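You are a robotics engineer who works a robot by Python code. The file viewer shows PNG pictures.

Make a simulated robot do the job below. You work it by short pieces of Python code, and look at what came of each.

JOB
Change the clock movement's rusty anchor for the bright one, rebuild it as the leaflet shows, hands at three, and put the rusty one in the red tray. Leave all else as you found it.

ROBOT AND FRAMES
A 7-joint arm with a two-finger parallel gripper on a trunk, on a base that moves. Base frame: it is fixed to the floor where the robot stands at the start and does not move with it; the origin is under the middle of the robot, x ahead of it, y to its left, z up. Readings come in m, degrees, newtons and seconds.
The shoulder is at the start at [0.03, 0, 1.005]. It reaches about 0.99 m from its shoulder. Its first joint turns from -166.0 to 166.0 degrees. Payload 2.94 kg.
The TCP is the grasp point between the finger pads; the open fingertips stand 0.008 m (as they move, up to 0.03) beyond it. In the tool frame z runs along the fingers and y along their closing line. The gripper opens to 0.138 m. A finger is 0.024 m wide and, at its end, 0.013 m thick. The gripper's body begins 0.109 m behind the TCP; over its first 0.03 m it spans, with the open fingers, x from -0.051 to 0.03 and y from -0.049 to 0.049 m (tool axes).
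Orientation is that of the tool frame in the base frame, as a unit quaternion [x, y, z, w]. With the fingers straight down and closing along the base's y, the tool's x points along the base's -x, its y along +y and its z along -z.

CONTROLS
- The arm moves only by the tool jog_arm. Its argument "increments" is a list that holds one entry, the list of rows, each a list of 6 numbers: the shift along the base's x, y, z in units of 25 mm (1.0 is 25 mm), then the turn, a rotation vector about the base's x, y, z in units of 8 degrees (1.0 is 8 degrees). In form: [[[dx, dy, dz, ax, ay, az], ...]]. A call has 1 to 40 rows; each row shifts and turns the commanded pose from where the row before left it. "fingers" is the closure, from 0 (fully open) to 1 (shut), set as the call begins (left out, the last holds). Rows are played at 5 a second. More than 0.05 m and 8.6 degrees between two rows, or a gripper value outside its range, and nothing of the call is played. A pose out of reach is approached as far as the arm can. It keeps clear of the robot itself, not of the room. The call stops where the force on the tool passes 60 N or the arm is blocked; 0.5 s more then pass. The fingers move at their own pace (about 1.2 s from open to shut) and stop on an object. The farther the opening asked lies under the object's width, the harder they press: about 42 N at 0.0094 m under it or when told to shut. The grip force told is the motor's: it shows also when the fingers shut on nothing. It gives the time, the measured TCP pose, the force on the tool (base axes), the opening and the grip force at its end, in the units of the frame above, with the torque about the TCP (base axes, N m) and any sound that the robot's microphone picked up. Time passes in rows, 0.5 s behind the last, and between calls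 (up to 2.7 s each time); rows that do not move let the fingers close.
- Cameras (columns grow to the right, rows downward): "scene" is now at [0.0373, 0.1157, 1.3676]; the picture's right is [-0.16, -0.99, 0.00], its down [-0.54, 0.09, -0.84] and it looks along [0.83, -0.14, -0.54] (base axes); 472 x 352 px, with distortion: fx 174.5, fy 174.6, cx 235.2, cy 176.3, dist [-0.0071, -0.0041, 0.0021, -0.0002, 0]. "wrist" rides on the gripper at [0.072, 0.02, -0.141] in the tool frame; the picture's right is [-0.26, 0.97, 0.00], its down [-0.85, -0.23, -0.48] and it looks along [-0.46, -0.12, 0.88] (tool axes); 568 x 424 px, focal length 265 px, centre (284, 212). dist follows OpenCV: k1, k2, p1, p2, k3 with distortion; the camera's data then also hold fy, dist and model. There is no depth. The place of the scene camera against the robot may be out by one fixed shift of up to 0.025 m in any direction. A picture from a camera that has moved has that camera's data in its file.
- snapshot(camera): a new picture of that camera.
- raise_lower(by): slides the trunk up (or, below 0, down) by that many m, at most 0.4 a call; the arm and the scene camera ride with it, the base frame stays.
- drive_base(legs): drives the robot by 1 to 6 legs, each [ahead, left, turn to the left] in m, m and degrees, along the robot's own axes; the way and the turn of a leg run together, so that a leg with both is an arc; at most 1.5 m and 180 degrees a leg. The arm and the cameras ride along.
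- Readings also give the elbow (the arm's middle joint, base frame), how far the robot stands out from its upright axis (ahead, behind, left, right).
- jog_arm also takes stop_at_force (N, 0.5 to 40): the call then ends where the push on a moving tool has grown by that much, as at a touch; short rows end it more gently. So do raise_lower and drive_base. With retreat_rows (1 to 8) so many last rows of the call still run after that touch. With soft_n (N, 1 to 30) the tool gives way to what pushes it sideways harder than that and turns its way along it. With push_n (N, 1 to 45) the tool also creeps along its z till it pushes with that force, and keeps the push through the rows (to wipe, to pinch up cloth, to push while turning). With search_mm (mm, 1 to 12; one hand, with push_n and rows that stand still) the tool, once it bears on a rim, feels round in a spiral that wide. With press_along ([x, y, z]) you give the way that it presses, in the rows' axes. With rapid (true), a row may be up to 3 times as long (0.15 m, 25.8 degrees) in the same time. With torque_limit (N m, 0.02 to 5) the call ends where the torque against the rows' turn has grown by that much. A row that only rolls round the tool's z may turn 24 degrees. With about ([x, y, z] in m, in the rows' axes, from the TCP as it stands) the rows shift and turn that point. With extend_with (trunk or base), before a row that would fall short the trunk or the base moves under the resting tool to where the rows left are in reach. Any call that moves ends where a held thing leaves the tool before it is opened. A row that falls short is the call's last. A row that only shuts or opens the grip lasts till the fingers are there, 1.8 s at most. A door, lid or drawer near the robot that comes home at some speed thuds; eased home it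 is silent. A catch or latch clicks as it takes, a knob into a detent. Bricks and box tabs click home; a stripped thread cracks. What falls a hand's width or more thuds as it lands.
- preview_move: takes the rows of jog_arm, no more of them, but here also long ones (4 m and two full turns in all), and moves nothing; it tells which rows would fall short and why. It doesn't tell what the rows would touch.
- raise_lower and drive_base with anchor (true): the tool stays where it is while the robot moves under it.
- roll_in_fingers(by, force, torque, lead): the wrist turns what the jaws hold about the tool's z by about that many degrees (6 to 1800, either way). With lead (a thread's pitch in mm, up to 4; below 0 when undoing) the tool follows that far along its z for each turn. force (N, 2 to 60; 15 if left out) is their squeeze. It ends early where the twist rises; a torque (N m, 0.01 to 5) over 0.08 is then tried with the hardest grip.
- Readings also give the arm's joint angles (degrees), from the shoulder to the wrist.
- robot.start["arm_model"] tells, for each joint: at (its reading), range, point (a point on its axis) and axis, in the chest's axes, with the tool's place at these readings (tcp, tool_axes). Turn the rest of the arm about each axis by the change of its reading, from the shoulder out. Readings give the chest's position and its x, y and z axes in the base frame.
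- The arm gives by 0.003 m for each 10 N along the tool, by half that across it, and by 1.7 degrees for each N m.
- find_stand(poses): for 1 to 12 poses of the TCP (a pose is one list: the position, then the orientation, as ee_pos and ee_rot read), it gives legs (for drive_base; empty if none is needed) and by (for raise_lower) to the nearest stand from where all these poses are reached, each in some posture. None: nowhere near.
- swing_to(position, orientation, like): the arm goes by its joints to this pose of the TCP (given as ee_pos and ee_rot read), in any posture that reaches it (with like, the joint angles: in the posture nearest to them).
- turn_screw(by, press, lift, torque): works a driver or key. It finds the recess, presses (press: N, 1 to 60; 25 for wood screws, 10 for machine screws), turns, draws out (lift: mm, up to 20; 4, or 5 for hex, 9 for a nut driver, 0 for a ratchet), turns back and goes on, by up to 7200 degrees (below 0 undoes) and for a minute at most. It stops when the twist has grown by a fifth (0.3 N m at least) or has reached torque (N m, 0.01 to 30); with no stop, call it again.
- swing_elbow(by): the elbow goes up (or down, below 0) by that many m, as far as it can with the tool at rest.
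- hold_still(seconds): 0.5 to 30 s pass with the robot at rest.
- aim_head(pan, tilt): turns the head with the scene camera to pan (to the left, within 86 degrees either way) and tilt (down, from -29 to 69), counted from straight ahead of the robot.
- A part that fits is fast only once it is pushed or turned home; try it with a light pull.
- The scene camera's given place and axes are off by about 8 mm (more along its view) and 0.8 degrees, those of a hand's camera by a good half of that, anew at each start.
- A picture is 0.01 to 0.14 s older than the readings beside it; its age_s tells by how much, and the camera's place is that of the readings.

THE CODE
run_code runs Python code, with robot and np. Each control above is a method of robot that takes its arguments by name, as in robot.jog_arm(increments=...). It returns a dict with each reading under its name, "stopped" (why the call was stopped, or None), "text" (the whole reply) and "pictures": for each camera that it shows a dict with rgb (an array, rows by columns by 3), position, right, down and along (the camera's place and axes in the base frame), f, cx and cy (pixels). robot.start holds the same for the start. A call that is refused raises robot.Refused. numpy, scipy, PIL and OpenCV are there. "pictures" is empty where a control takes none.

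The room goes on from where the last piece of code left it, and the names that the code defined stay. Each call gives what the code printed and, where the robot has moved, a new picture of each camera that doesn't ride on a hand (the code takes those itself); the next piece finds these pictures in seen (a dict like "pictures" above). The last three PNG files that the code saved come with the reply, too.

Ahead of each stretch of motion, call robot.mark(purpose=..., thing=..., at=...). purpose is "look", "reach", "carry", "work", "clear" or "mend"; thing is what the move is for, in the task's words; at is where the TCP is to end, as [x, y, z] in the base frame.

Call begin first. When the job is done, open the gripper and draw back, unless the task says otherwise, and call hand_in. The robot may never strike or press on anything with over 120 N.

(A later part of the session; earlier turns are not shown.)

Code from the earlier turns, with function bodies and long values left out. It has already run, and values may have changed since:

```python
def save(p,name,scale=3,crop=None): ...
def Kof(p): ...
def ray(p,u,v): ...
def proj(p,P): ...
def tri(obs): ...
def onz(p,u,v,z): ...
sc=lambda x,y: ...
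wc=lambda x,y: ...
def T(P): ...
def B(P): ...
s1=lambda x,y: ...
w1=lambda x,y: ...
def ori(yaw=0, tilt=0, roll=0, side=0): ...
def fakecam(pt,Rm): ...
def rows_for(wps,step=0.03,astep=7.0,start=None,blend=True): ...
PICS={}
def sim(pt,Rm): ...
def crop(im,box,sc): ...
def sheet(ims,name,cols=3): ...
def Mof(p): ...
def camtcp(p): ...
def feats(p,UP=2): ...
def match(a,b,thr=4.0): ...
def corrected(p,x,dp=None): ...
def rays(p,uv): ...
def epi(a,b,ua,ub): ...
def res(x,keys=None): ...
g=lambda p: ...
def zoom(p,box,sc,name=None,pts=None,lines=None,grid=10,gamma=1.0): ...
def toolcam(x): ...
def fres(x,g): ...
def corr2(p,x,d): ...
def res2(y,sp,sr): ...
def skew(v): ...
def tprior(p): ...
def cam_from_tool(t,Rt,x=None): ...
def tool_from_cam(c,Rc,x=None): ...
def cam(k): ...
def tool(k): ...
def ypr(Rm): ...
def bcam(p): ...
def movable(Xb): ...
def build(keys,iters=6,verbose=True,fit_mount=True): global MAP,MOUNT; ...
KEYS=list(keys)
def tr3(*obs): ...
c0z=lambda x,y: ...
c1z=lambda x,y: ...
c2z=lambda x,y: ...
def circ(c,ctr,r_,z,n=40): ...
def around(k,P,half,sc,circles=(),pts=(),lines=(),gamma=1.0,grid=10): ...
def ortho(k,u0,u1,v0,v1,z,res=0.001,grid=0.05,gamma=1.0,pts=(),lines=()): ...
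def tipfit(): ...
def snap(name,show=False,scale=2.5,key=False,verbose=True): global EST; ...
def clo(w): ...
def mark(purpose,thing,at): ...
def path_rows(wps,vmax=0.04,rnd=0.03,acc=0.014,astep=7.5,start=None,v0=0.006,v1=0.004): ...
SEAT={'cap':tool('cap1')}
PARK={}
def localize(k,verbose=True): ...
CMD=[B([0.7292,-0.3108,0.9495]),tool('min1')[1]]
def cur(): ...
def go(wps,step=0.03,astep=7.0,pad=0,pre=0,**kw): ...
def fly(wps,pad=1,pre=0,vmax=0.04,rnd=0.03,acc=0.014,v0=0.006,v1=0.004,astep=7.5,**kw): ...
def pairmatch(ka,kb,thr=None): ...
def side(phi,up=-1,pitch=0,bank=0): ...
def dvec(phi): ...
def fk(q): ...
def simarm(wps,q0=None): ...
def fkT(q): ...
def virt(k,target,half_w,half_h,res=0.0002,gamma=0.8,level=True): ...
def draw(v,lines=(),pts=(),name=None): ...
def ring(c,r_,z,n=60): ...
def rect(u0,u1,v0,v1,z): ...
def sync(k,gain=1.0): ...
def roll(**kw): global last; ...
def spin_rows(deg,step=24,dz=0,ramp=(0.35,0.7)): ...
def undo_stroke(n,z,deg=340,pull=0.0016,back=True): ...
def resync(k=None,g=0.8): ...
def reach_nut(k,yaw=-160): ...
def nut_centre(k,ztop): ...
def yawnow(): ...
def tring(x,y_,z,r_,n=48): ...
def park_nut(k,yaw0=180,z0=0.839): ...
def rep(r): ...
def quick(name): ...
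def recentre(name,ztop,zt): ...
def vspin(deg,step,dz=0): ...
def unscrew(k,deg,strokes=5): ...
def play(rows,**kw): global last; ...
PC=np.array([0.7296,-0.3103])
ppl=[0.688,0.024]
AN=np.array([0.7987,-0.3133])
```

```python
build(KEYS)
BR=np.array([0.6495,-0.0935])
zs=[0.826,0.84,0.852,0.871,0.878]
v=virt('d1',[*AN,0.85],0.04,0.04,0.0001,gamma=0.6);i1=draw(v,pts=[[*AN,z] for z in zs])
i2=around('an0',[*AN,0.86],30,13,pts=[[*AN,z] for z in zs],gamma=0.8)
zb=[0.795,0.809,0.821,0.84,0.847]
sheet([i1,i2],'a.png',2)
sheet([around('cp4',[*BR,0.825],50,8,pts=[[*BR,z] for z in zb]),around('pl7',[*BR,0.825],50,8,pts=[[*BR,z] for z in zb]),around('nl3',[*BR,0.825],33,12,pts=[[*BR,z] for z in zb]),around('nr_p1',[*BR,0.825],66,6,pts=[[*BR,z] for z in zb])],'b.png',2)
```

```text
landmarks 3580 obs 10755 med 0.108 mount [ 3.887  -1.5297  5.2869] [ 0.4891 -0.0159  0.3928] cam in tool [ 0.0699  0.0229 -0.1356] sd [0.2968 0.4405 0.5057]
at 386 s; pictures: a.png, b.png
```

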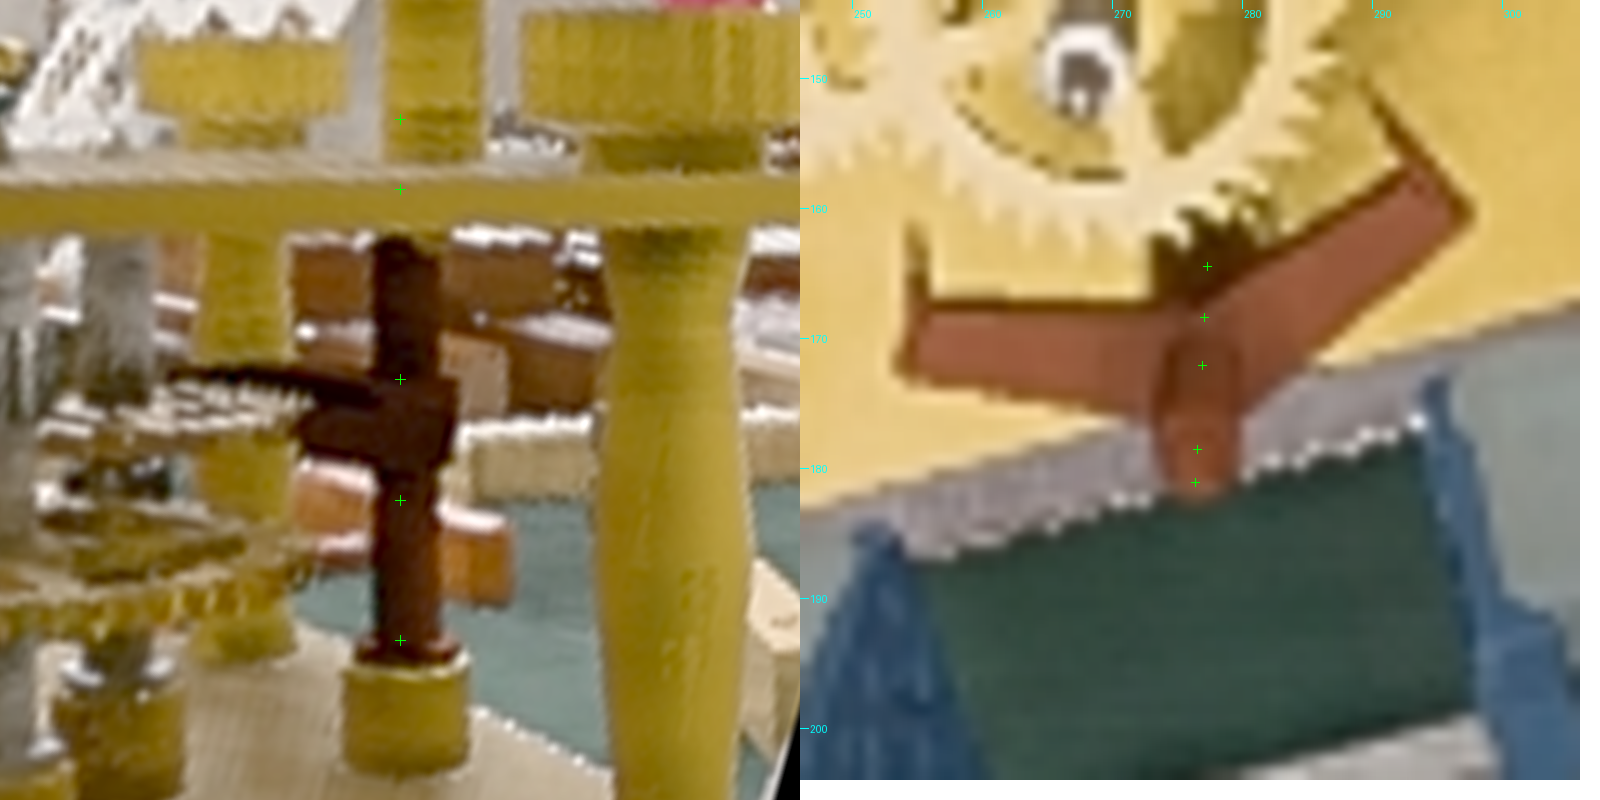

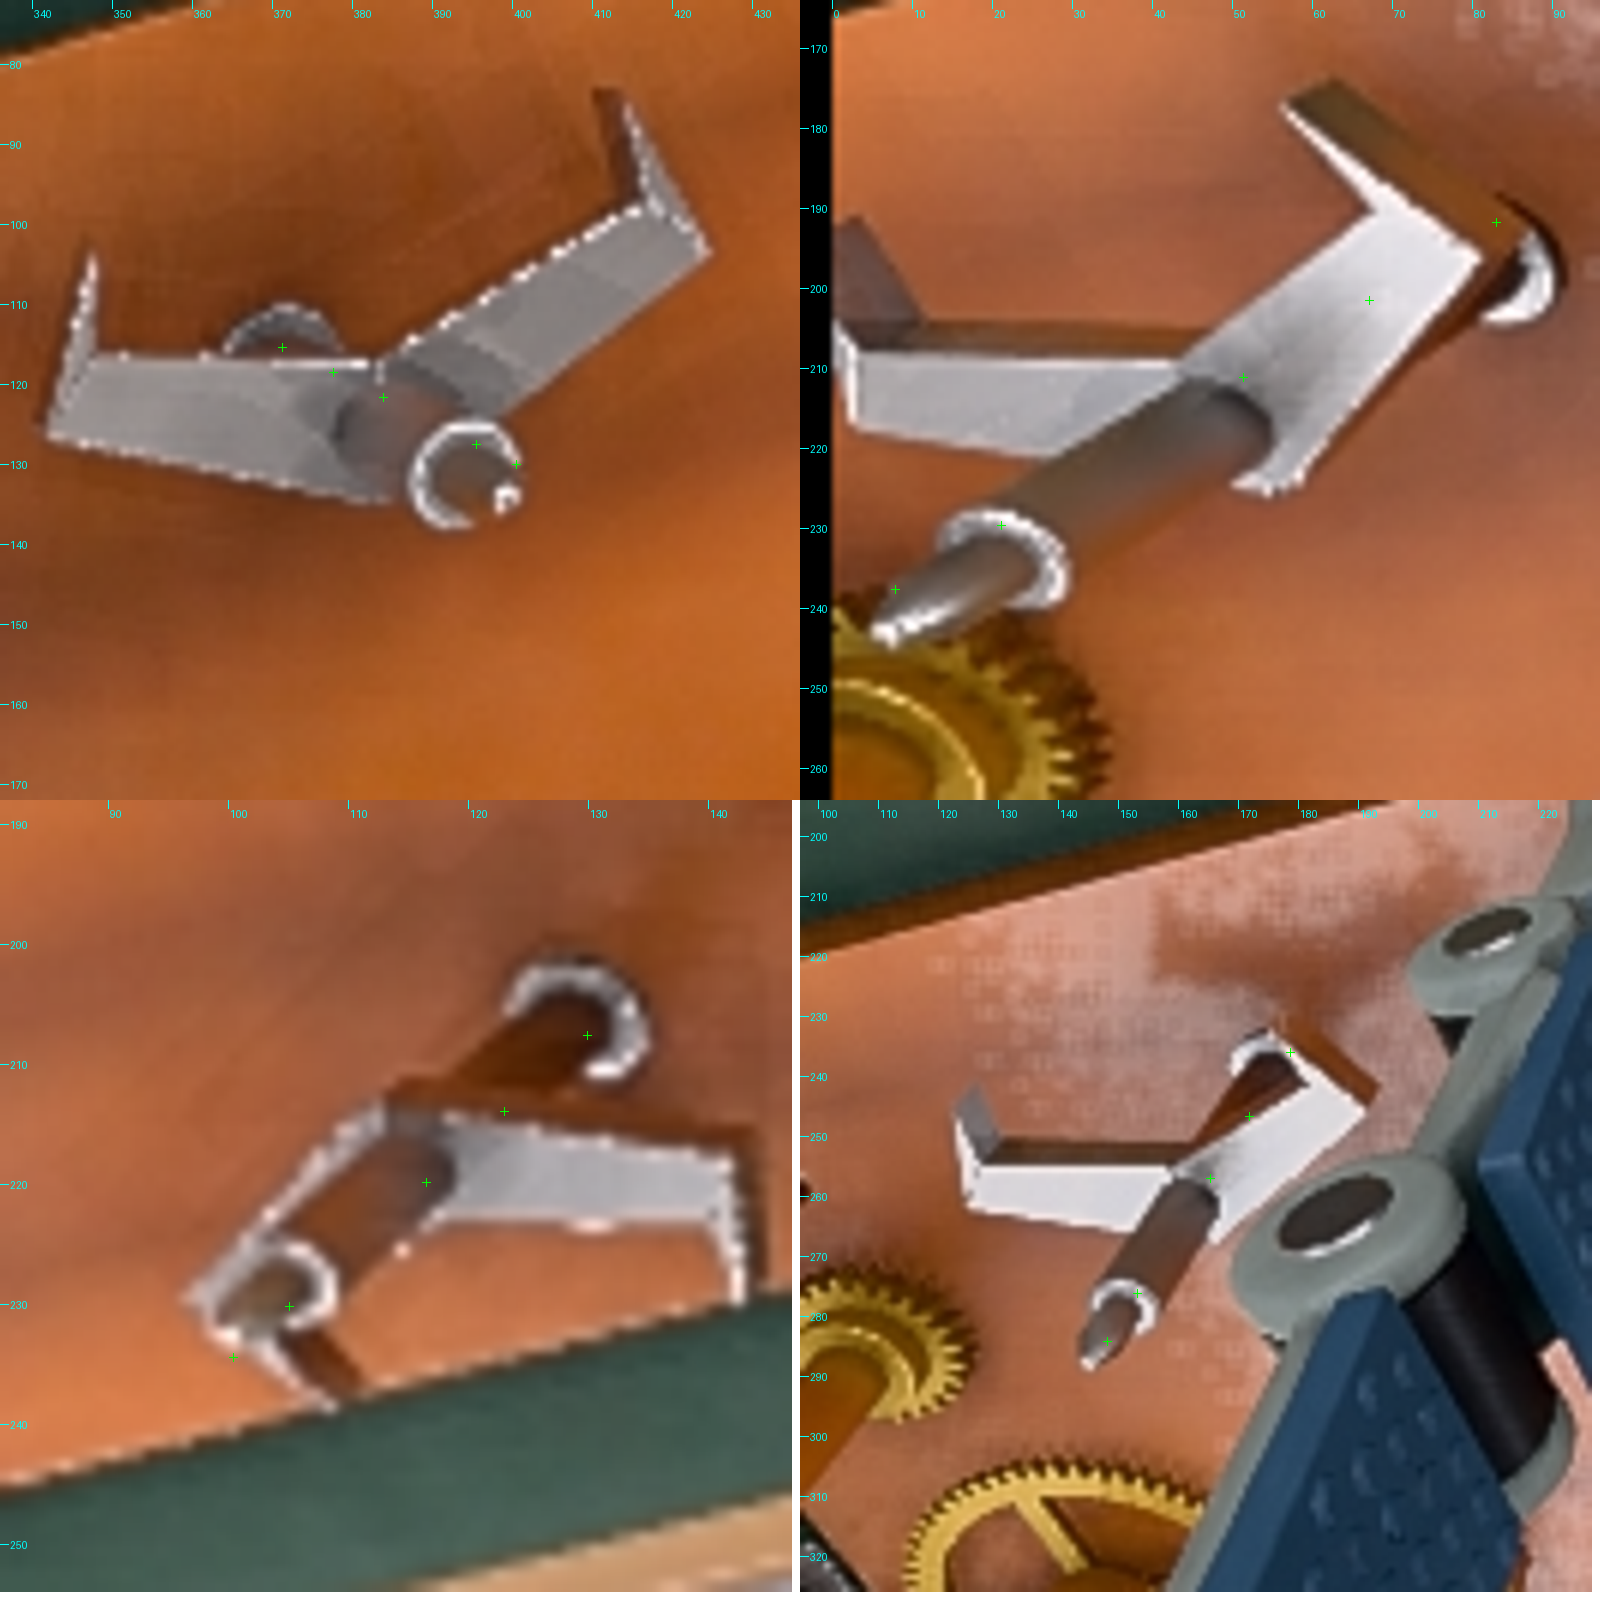

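```python
for n_,o in [('tray1',[('an0',1008/2.5,722/2.5),('w1',698/2.5,907/2.5),('c1',1082/2.5,592/2.5)]),('tray2',[('an0',1188/2.5,628/2.5),('w1',808/2.5,842/2.5),('c1',1262/2.5,512/2.5)]),('tray3',[('an0',1258/2.5,732/2.5),('w1',872/2.5,907/2.5),('c1',1292/2.5,603/2.5)]),('tray4',[('an0',1078/2.5,812/2.5),('w1',762/2.5,961/2.5),('c1',1123/2.5,666/2.5)])]: print(n_,*tr3(*o))
sync('an0')
fly([([*AN,0.95],ori()),([*AN,0.8875],ori())],vmax=0.02,rnd=0.015,fingers=clo(0.021))
snap('an1',key=True)
around('an1',[*AN,0.86],60,9,circles=[(AN,0.0035,0.870)],pts=[[*AN,z] for z in(0.853,0.878)],gamma=0.8).save('a.png')
```

```text
tray1 [ 1.0779 -0.1762  0.7892] [0.003, 0.0034, 0.0015]
tray2 [ 1.0267 -0.0619  0.7869] [0.001, 0.0005, 0.0008]
tray3 [ 1.115  -0.0219  0.7997] [0.0011, 0.0026, 0.002]
tray4 [ 1.1656 -0.1364  0.799 ] [0.0011, 0.0002, 0.001]
read [ 0.7993 -0.315   0.8869] ypr [-0.2  -0.13  0.1 ] F [0.3 0.5 0.4] tq [ 0.06 -0.02 -0.03] w 0.0199 ff 0.1 j [24.1, 37.1, 26.3, 80.9, -16.9, 65.9, 5.0] t 387.5
   cmd [ 0.7987 -0.3133  0.8875] [0. 0. 0.]
an1 tcp [ 0.7987 -0.3146  0.8867] ypr [-0.3  -0.08  0.05] n 434 med 0.5 sd [0.06 0.05 0.06] vs reading [-0.4  0.3 -0.3]
at 388 s; pictures: scene, a.png
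```

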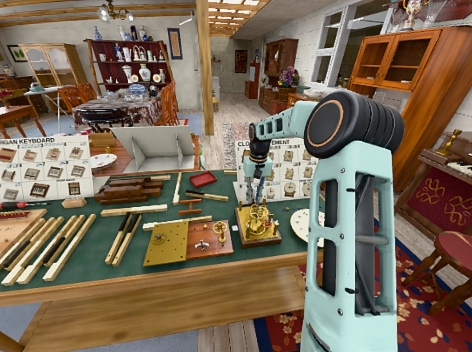

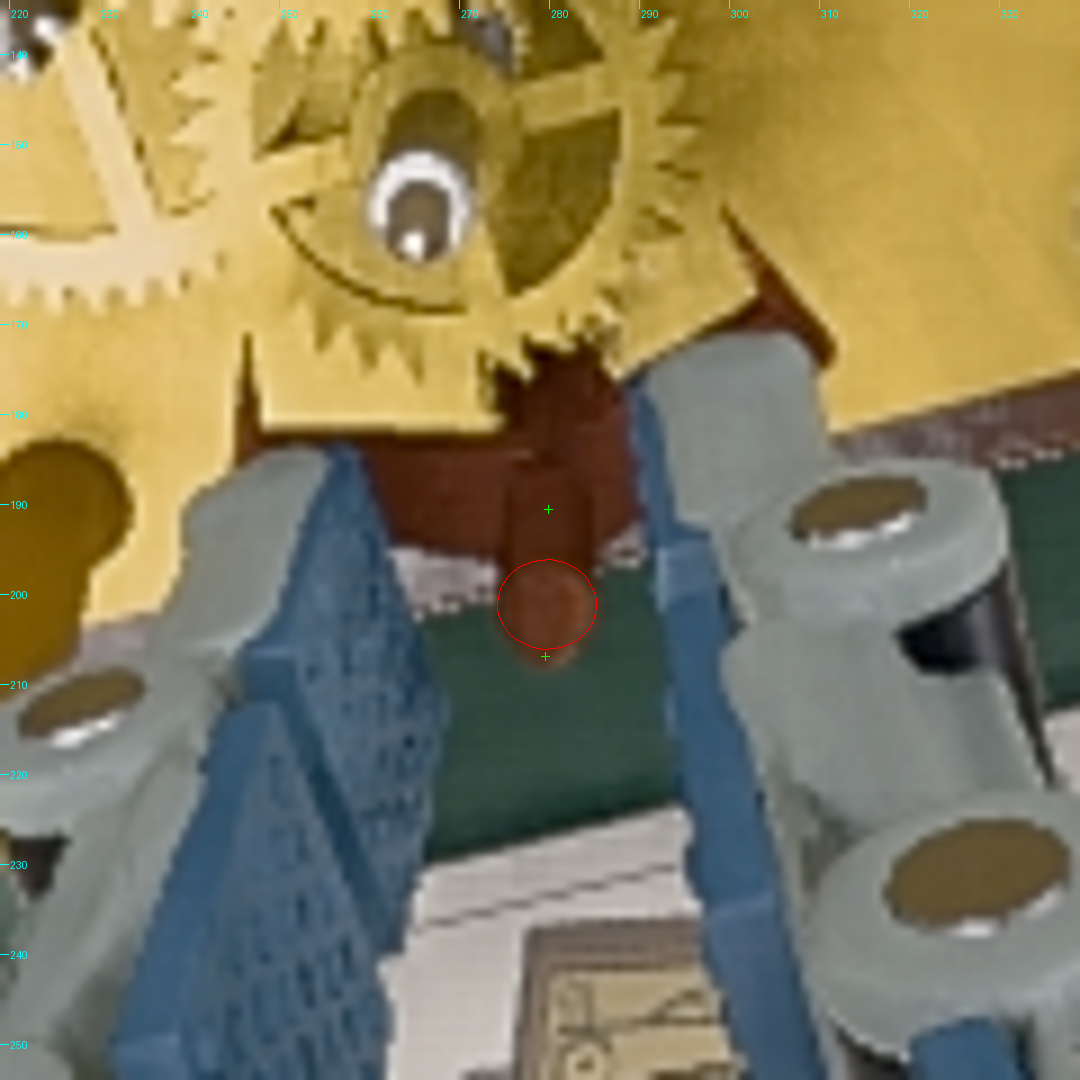

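```python
AN=np.array([0.7989,-0.3134]);sync('an1')
go([([*AN,0.887],ori())],pad=3,fingers=clo(0.002))
snap('an2'); SEAT['an']=(T(CMD[0]),CMD[1],tool('an2'))
mark('work','rusty anchor',[*AN,0.91])
go([([*AN,0.905],ori())],step=0.003,stop_at_force=8)
snap('an3')
sheet([zoom(PICS[k],(215,120,345,250),6.3,gamma=0.8) for k in ('an2','an3')],'a.png',2)
```

```text
read [ 0.7992 -0.3139  0.888 ] ypr [-0.2  -0.11 -0.02] F [0.7 0.6 0.6] tq [-0.02 -0.    0.01] w 0.0072 ff 42.0 j [23.9, 37.0, 26.3, 80.8, -17.0, 66.0, 5.2] t 388.4
    ['mean force: [0.1, -0.68, 0.21]']
   cmd [ 0.7989 -0.3134  0.887 ] [0. 0. 0.]
an2 tcp [ 0.799  -0.3133  0.8876] ypr [-0.32 -0.07 -0.03] n 407 med 0.59 sd [0.07 0.05 0.07] vs reading [ 0.1  0.2 -0.2]
read [ 0.7995 -0.3135  0.9042] ypr [-0.2  -0.13  0.1 ] F [-0.9  0.1 -1.1] tq [ 0.02 -0.01  0.06] w 0.0072 ff 41.8 j [23.8, 36.1, 26.5, 79.5, -16.4, 68.1, 4.8] t 390.0
   cmd [ 0.7989 -0.3134  0.905 ] [0. 0. 0.]
an3 tcp [ 0.7992 -0.3122  0.9046] ypr [-0.3  -0.11  0.05] n 510 med 0.47 sd [0.06 0.05 0.06] vs reading [-0.2  0.1  0.1]
at 390 s; pictures: scene, a.png
```

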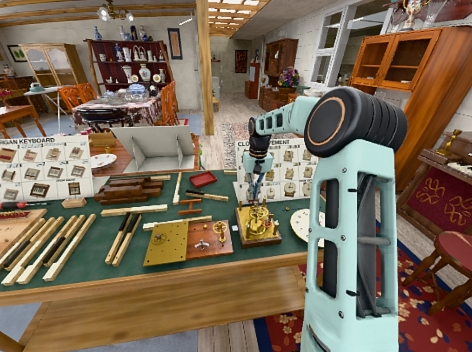

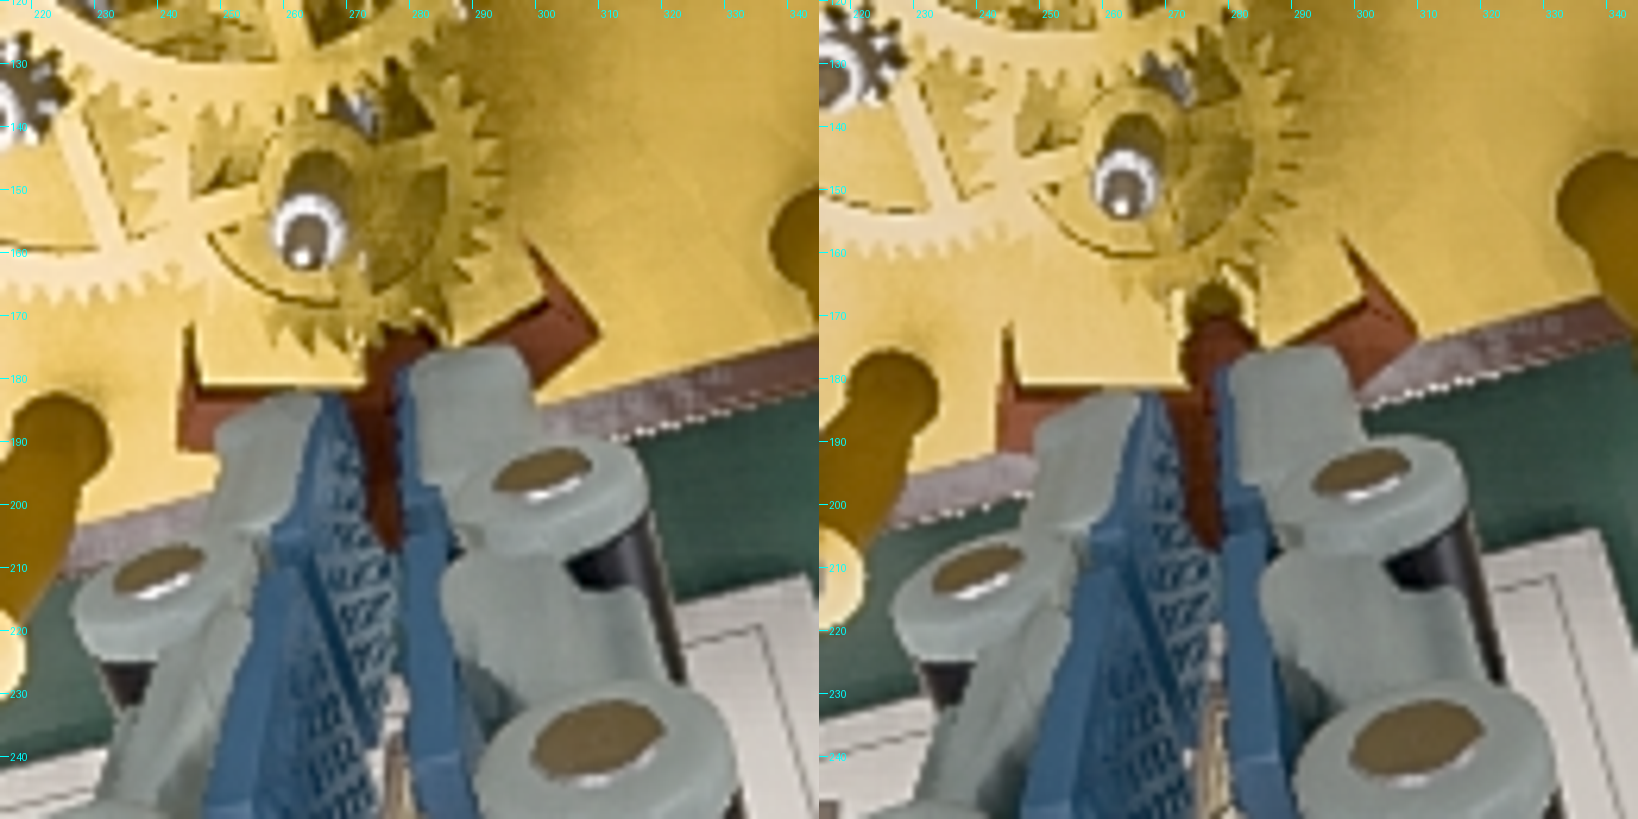

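```python
OT=ori(8,42);zt=T(OT.apply([0,0,1]));PT=np.array([1.105,-0.097,0.783])-0.071*zt;print(PT)
W=[([*AN,0.99],ori()),([0.84,-0.16,0.985],ori(4,12)),([1.02,-0.108,0.92],ori(8,38)),(PT+[0,0,0.025],OT)]
rows=path_rows(W,rnd=[0.02,0.05,0.04]);print(robot.preview_move(increments=[rows+rows_for([(PT-[0,0,0.008],OT)],start=(B(PT+[0,0,0.025]),OT))])['text'])
mark('carry','rusty anchor',PT)
fly(W,rnd=[0.02,0.05,0.04])
snap('tr0',show=True)
```

```text
[ 1.058  -0.1036  0.8358]
every row is in reach
read [ 1.059  -0.1033  0.8623] ypr [  8.05 -42.12  -0.12] F [ 0.   0.4 -0.4] tq [-0.    0.03  0.01] w 0.0072 ff 41.3 j [-1.9, 57.1, 18.2, 58.1, -33.3, 26.4, 23.1] t 393.5
   cmd [ 1.058  -0.1036  0.8608] [  8. -42.  -0.]
tr0 tcp [ 1.059  -0.103   0.8619] ypr [  8.16 -42.02  -0.2 ] n 40 med 2.7 sd [0.48 0.36 0.36] vs reading [-0.1  0.7 -0. ]
   weak -> readings [ 1.0591 -0.1036  0.8619] [  8.15 -42.03  -0.22]
at 393 s; pictures: scene, tr0.png
```

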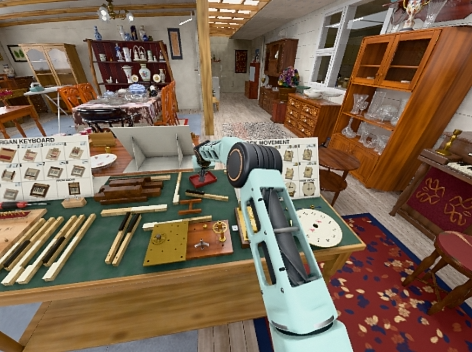

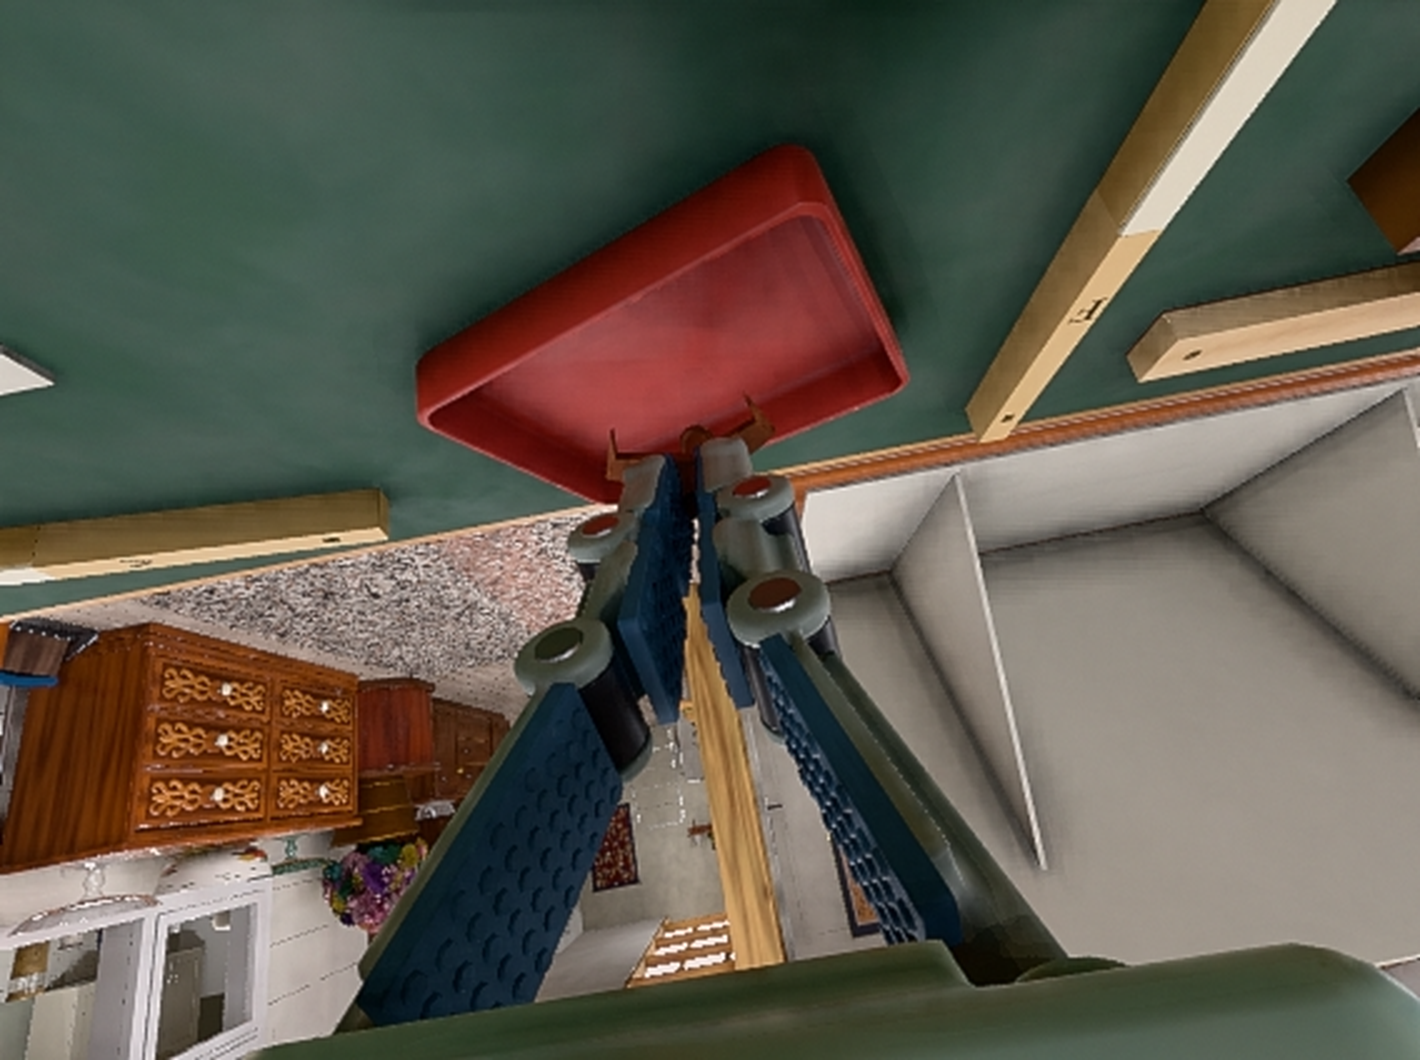

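```python
print(tr3(('tr0',422/2.5,418/2.5),('an0',1008/2.5,727/2.5),('w1',698/2.5,912/2.5)),tr3(('tr0',907/2.5,380/2.5),('an0',1258/2.5,732/2.5),('w1',872/2.5,907/2.5)))
foot=[PT+T(OT.apply(x)) for x in([0,0,0.071],[0.02,0.023,0.04],[0.02,-0.023,0.04],[0,0,0.008])];print(np.array(foot))
ortho('tr0',1.0,1.2,-0.2,0.0,0.798,0.00025,0.02,pts=[f[:2] for f in foot]).save('a.png')
```

```text
(array([ 1.0768, -0.1762,  0.7979]), [0.0051, 0.0058, 0.0014]) (array([ 1.1165, -0.0219,  0.798 ]), [0.0006, 0.0013, 0.0019])
[[ 1.105  -0.097   0.783 ]
 [ 1.0665 -0.0792  0.7927]
 [ 1.0729 -0.1247  0.7927]
 [ 1.0633 -0.1029  0.8298]]
at 393 s; pictures: a.png
```

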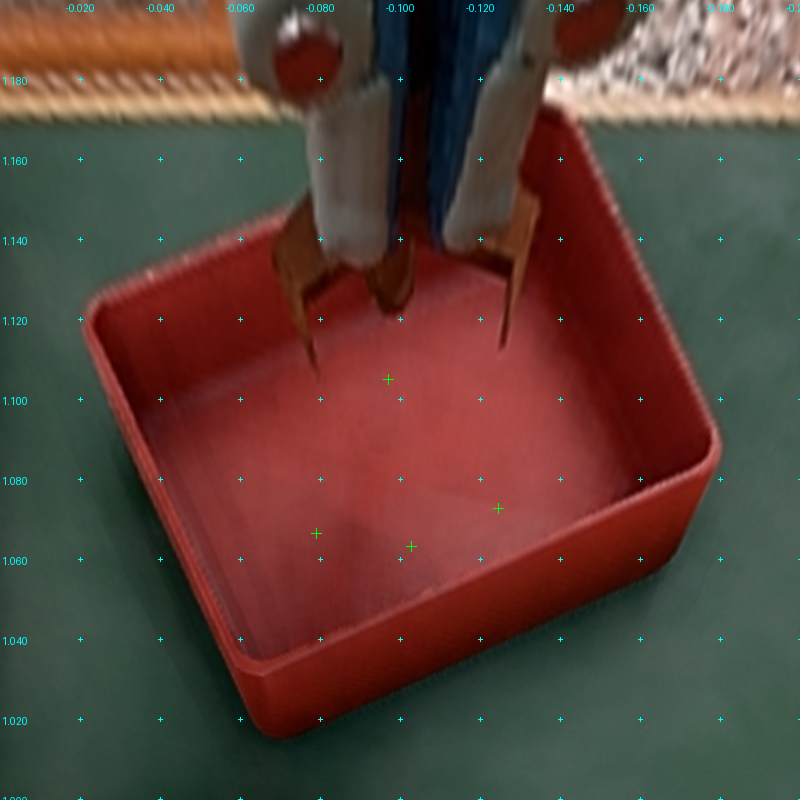

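```python
PT=PT+[0.021,0.002,0]
fly([(PT+[0,0,0.008],OT)],vmax=0.015,pad=0)
go([(PT-[0,0,0.008],OT)],step=0.002,stop_at_force=2)
mark('clear','rusty anchor',PT-0.04*zt)
go([],pad=3,fingers=clo(0.022))
snap('tr1',verbose=False);zoom(PICS['tr1'],(150,60,400,260),5,'a.png',gamma=0.75,grid=0)
```

```text
read [ 1.0794 -0.1016  0.8435] ypr [  8.05 -42.12  -0.12] F [-0.5  0.3 -0.1] tq [ 0.01 -0.03  0.01] w 0.0072 ff 41.4 j [-2.4, 62.9, 19.3, 49.9, -32.9, 28.8, 20.4] t 394.6
   cmd [ 1.079  -0.1016  0.8438] [  8. -42.   0.]
read [ 1.0789 -0.1008  0.8397] ypr [  8.05 -42.12  -0.12] F [-0.4  0.3  0.1] tq [-0.01 -0.05 -0.01] w 0.0072 ff 42.0 j [-2.5, 63.1, 18.9, 50.2, -32.9, 28.2, 20.7] t 396.1
    ["stopped in row 5: the force on the tool changed by as much as was asked; the commanded pose now lies on the row's line, as far along as the tool got"]
   cmd [ 1.079  -0.1016  0.8397] [  8. -42.   0.]
read [ 1.079  -0.1009  0.8397] ypr [  8.05 -42.12  -0.12] F [-0.9  0.2  0.1] tq [ 0.02 -0.04  0.  ] w 0.0207 ff 0.0 j [-2.5, 63.1, 18.9, 50.3, -32.9, 28.1, 20.7] t 397.1
    ['mean force: [-0.14, 0.13, -0.06]']
   cmd [ 1.079  -0.1016  0.8397] [  8. -42.   0.]
at 397 s; pictures: scene, a.png
```

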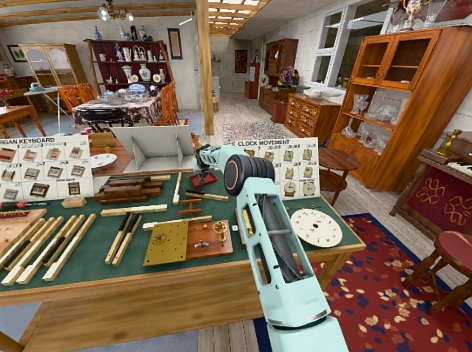

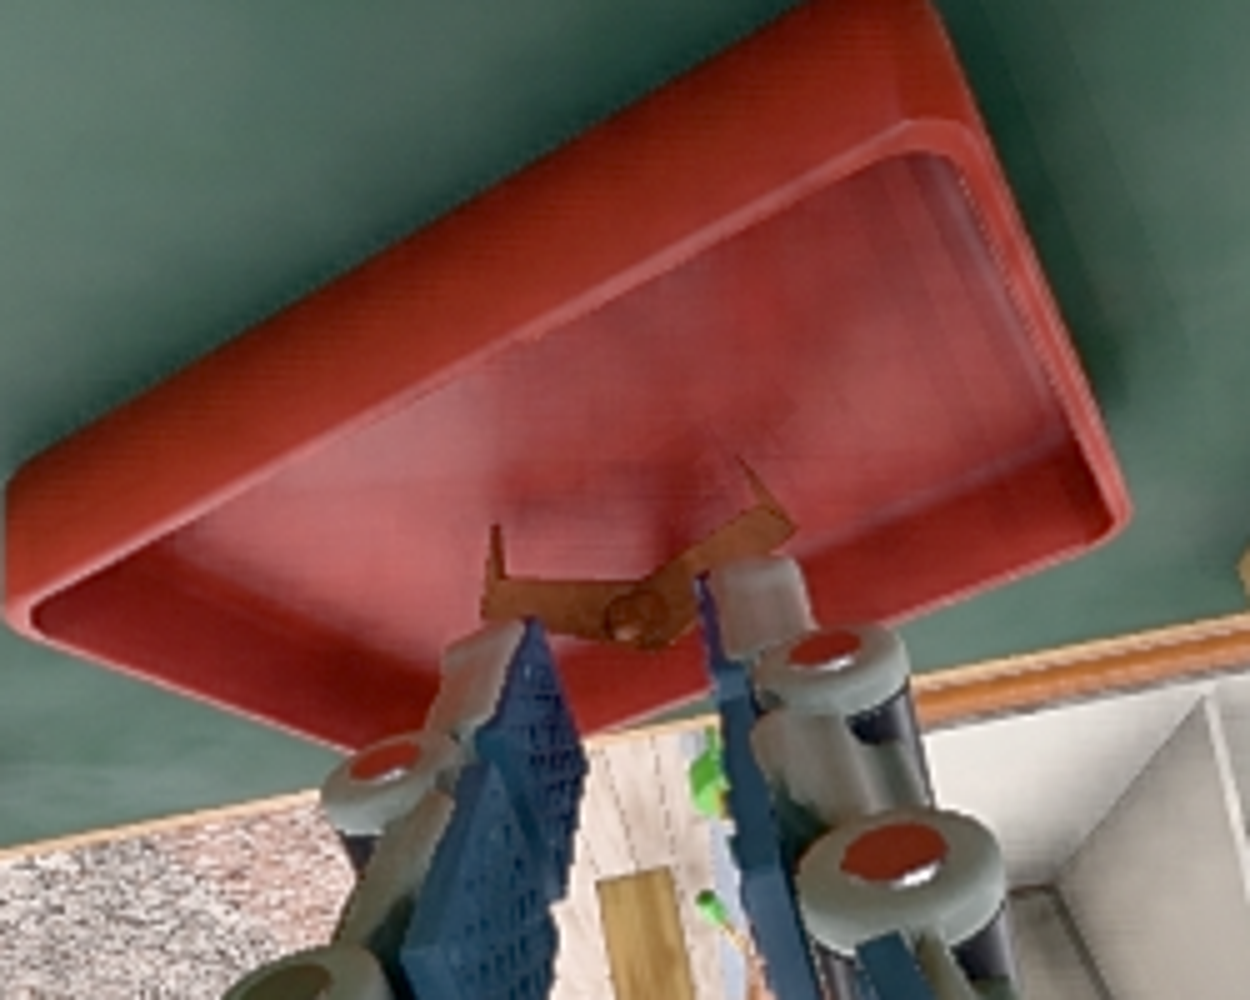

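```python
BR=np.array([0.651,-0.0945])
mark('reach','bright anchor',[*BR,0.857])
fly([(T(CMD[0])-0.07*zt,OT),([0.80,-0.10,0.95],ori(3,14)),([*BR,0.94],ori()),([*BR,0.885],ori())],rnd=[0.03,0.05,0.03])
snap('br0',key=True,show=True)
around('br0',[*BR,0.825],50,10,circles=[(BR,0.0035,0.8405)],pts=[[*BR,z] for z in(0.797,0.823,0.848)]).save('a.png')
```

```text
read [ 0.6493 -0.0931  0.8815] ypr [ 0.02 -0.23 -0.03] F [ 0.  -0.9  0.2] tq [0.03 0.   0.02] w 0.0207 ff 0.0 j [2.2, 18.6, 27.0, 109.7, -10.5, 53.9, 30.1] t 400.5
   cmd [ 0.651  -0.0945  0.885 ] [-0.  0. -0.]
br0 tcp [ 0.6491 -0.0922  0.8832] ypr [-0.06 -0.18 -0.06] n 252 med 0.26 sd [0.21 0.19 0.17] vs reading [0.  1.1 0.9]
at 401 s; pictures: scene, br0.png, a.png
```

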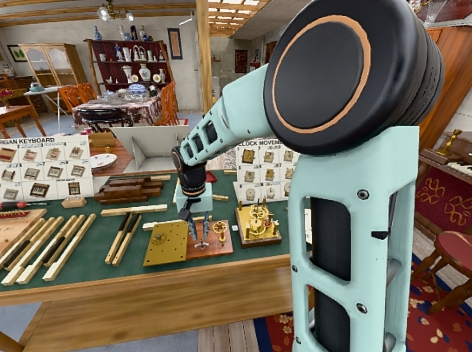

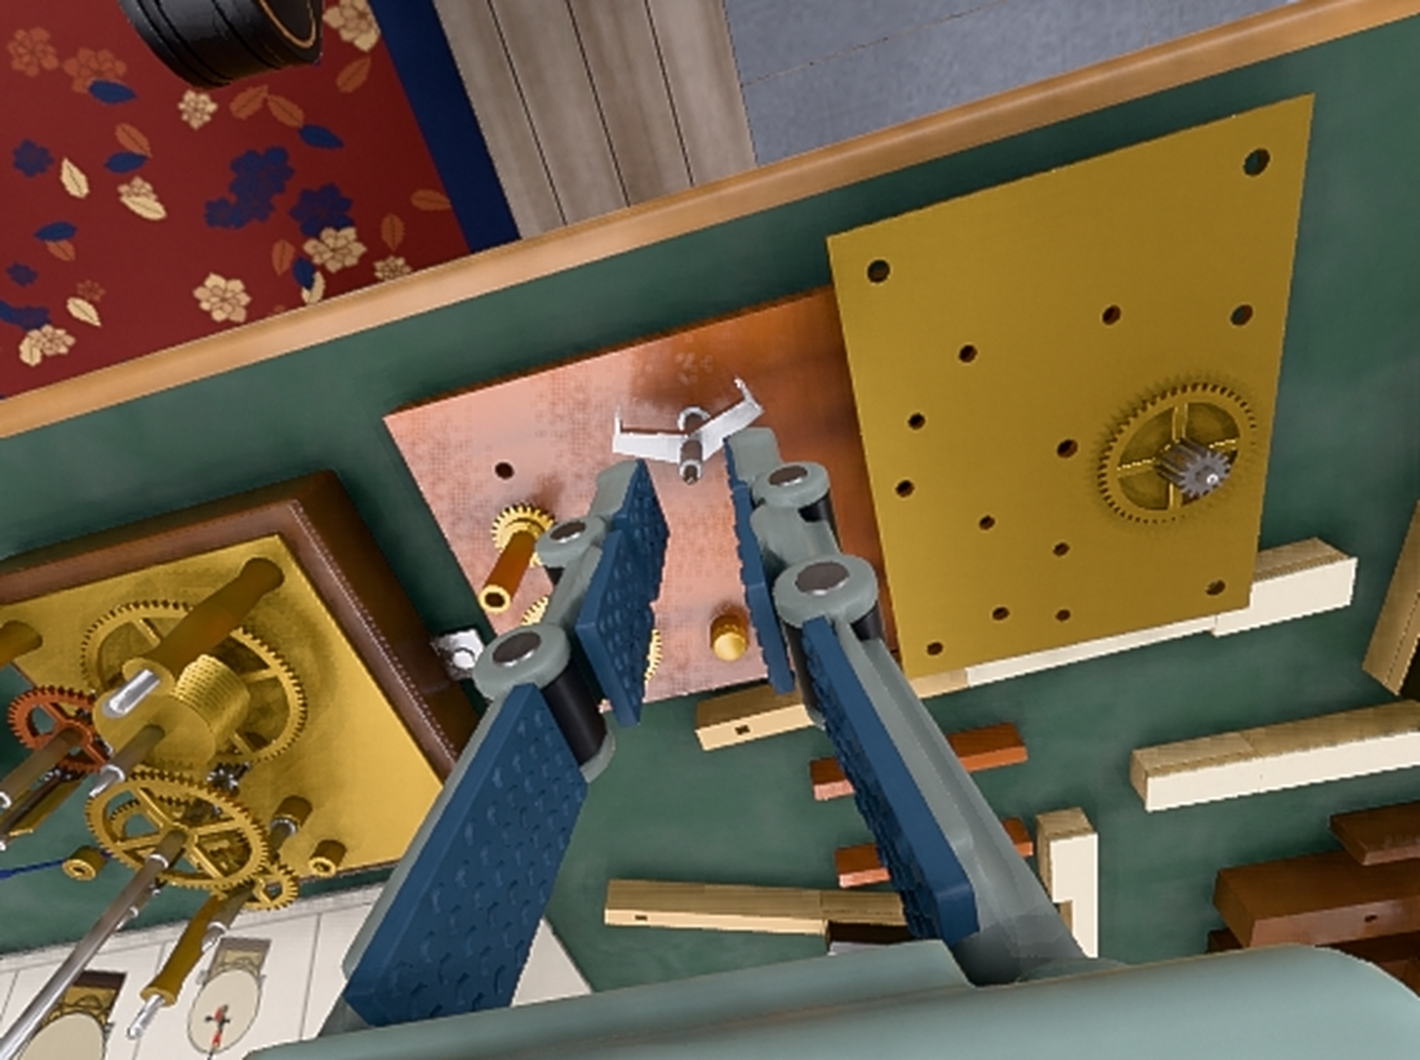

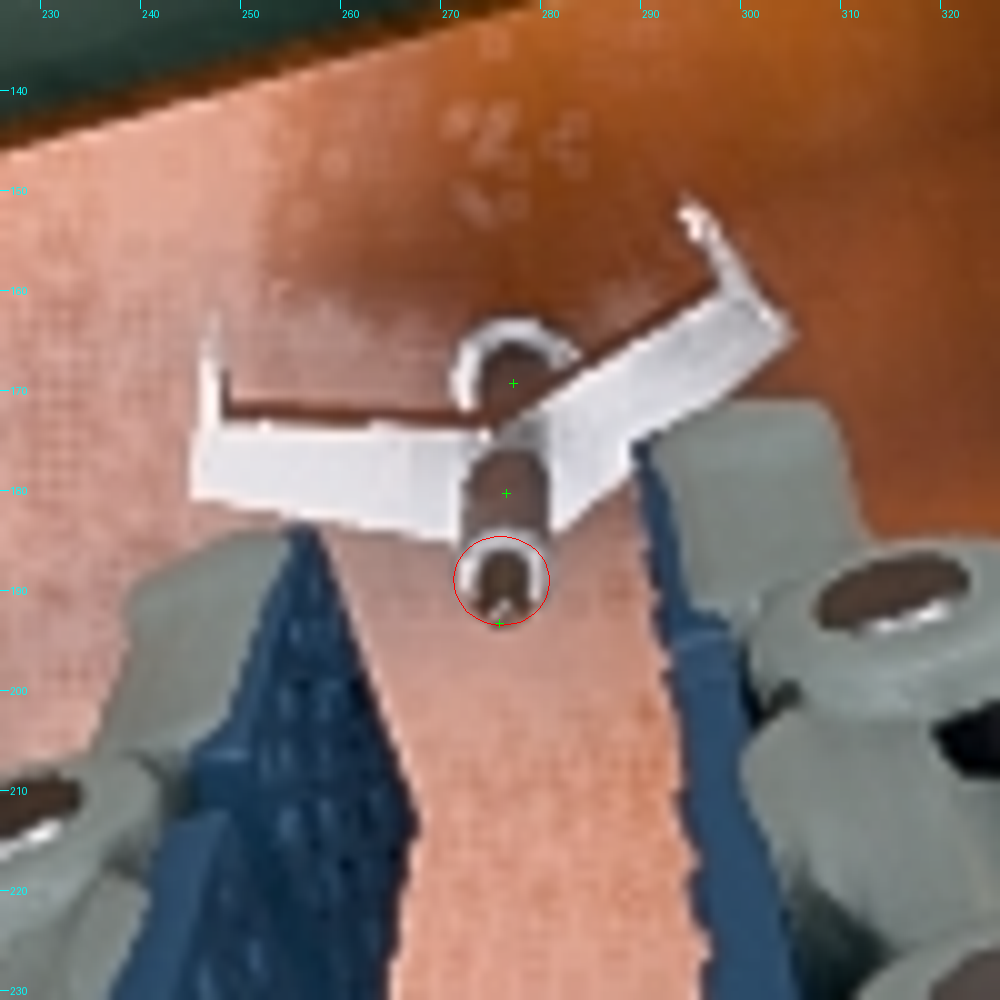

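```python
BR=np.array([0.6507,-0.0943]);sync('br0')
fly([([*BR,0.87],ori()),([*BR,0.858],ori())],vmax=0.01,rnd=0.004)
snap('br1')
around('br1',[*BR,0.825],50,10,circles=[(BR,0.0035,0.8405)],pts=[[*BR,z] for z in(0.797,0.823,0.848)]).save('a.png')
```

```text
read [ 0.651  -0.0951  0.8568] ypr [-0.2  -0.1  -0.13] F [-1.2 -0.3 -0.1] tq [-0.02  0.04  0.01] w 0.0207 ff 0.2 j [1.6, 21.0, 26.1, 111.2, -11.9, 50.3, 30.9] t 401.5
   cmd [ 0.6507 -0.0943  0.858 ] [ 0.  0. -0.]
br1 tcp [ 0.651  -0.0947  0.8577] ypr [-0.1  -0.11 -0.04] n 227 med 0.24 sd [0.26 0.19 0.19] vs reading [-0.3  0.3  0.3]
   weak -> readings [ 0.6513 -0.095   0.8574] [-0.17 -0.06 -0.08]
at 401 s; pictures: scene, a.png
```

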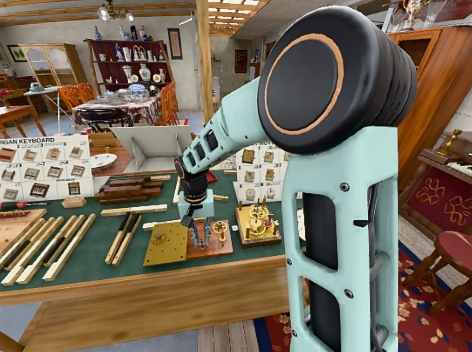

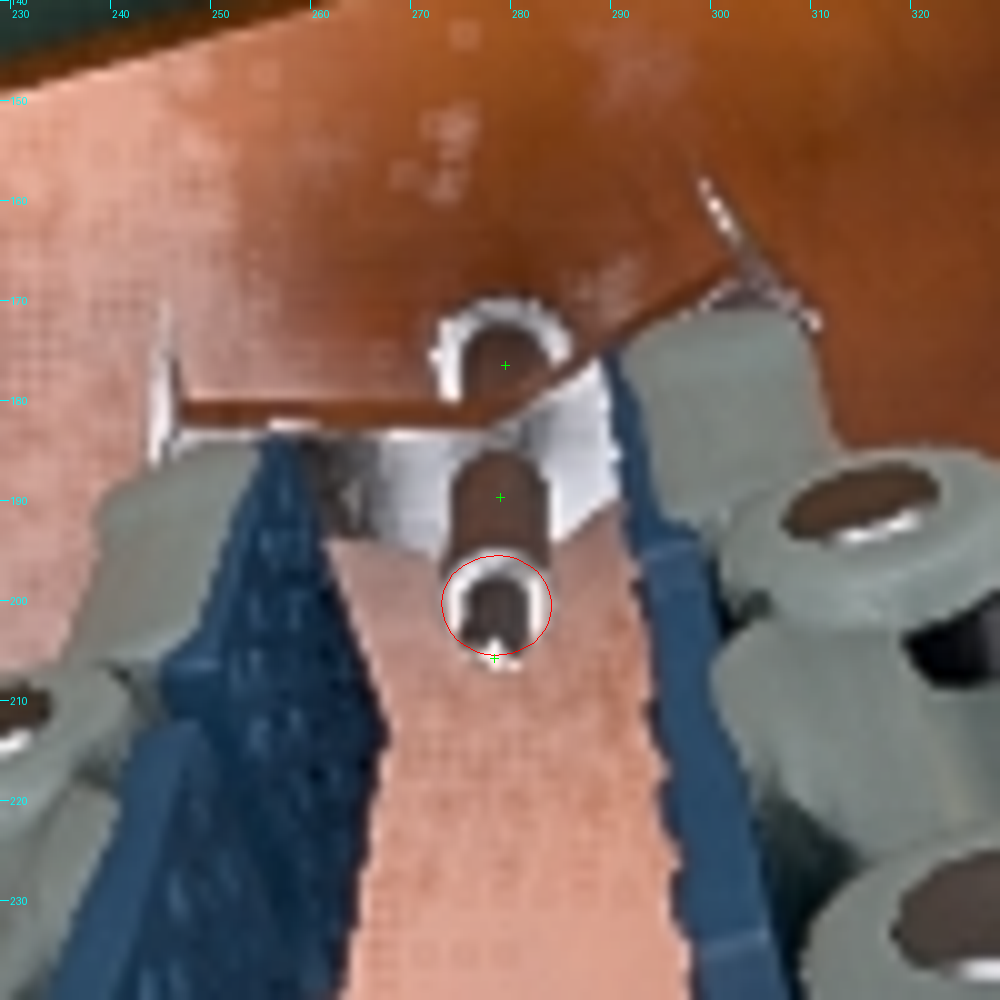

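```python
go([([BR[0]-0.0002,BR[1]+0.0005,0.858],ori())],pad=3,fingers=clo(0.002))
mark('carry','bright anchor',[*AN,0.8876])
go([([BR[0]-0.0002,BR[1]+0.0005,0.873],ori())],step=0.004,stop_at_force=8)
snap('br2')
sheet([zoom(PICS[k],(235,145,320,215),9.5,gamma=0.7,lines=[tring(0,0,0.0615,0.005),tring(0,0,0.0172,0.0035)]) for k in ('an3','br2')],'a.png',2)
```

```text
read [ 0.6518 -0.0944  0.8587] ypr [-0.2  -0.1  -0.13] F [ 0.6 -0.5  0.3] tq [ 0.   -0.03  0.01] w 0.0072 ff 42.0 j [1.7, 20.9, 26.1, 111.1, -11.8, 50.4, 30.8] t 402.8
    ['mean force: [-0.1, 0.32, -0.03]']
   cmd [ 0.6505 -0.0938  0.858 ] [0. 0. 0.]
read [ 0.6513 -0.096   0.874 ] ypr [-0.2  -0.1  -0.13] F [ 0.6 -0.4 -0.5] tq [-0.02  0.01  0.04] w 0.0072 ff 41.6 j [2.1, 19.6, 26.4, 110.0, -10.9, 52.7, 30.0] t 404.0
   cmd [ 0.6505 -0.0938  0.873 ] [0. 0. 0.]
br2 tcp [ 0.6516 -0.0949  0.8746] ypr [-0.07 -0.14 -0.05] n 267 med 0.32 sd [0.2  0.17 0.16] vs reading [0.3 0.6 0.1]
at 404 s; pictures: scene, a.png
```

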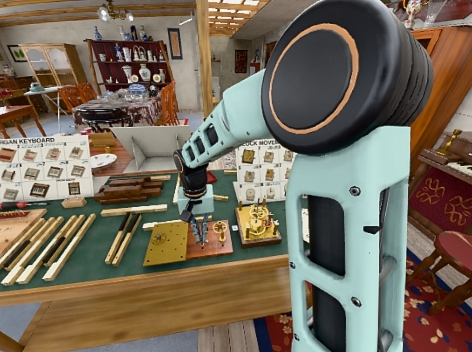

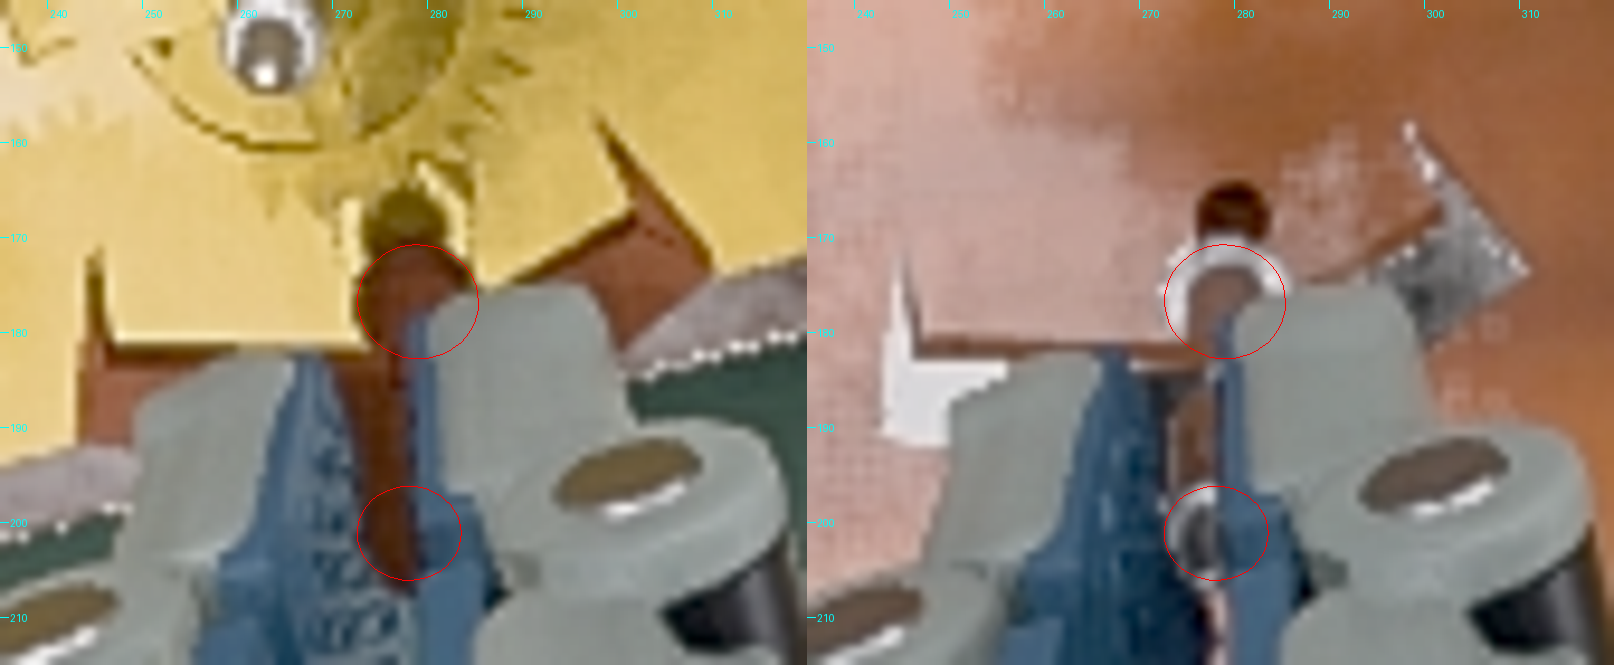

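```python
sync('br2',0.5)
fly([([*BR,0.96],ori()),([0.785,-0.19,1.0],ori()),([*AN,0.99],ori()),([*AN,0.902],ori())],rnd=[0.04,0.04,0.025],acc=0.01)
snap('br3')
sheet([zoom(PICS[k],(235,135,320,215),9.5,gamma=0.7,lines=[circ(cam(k),AN,0.0035,0.8245)]) for k in ('an3','br3')],'a.png',2)
```

```text
read [ 0.7997 -0.314   0.9016] ypr [-0.2  -0.1  -0.13] F [ 1.2 -0.1 -0.9] tq [0.02 0.01 0.01] w 0.0072 ff 41.6 j [19.8, 35.2, 20.0, 79.6, -12.4, 67.2, 1.9] t 407.4
   cmd [ 0.7989 -0.3134  0.902 ] [0. 0. 0.]
br3 tcp [ 0.7994 -0.3134  0.9017] ypr [-0.1  -0.14 -0.08] n 472 med 0.49 sd [0.06 0.05 0.06] vs reading [0.2 1.  0.1]
at 407 s; pictures: scene, a.png
```

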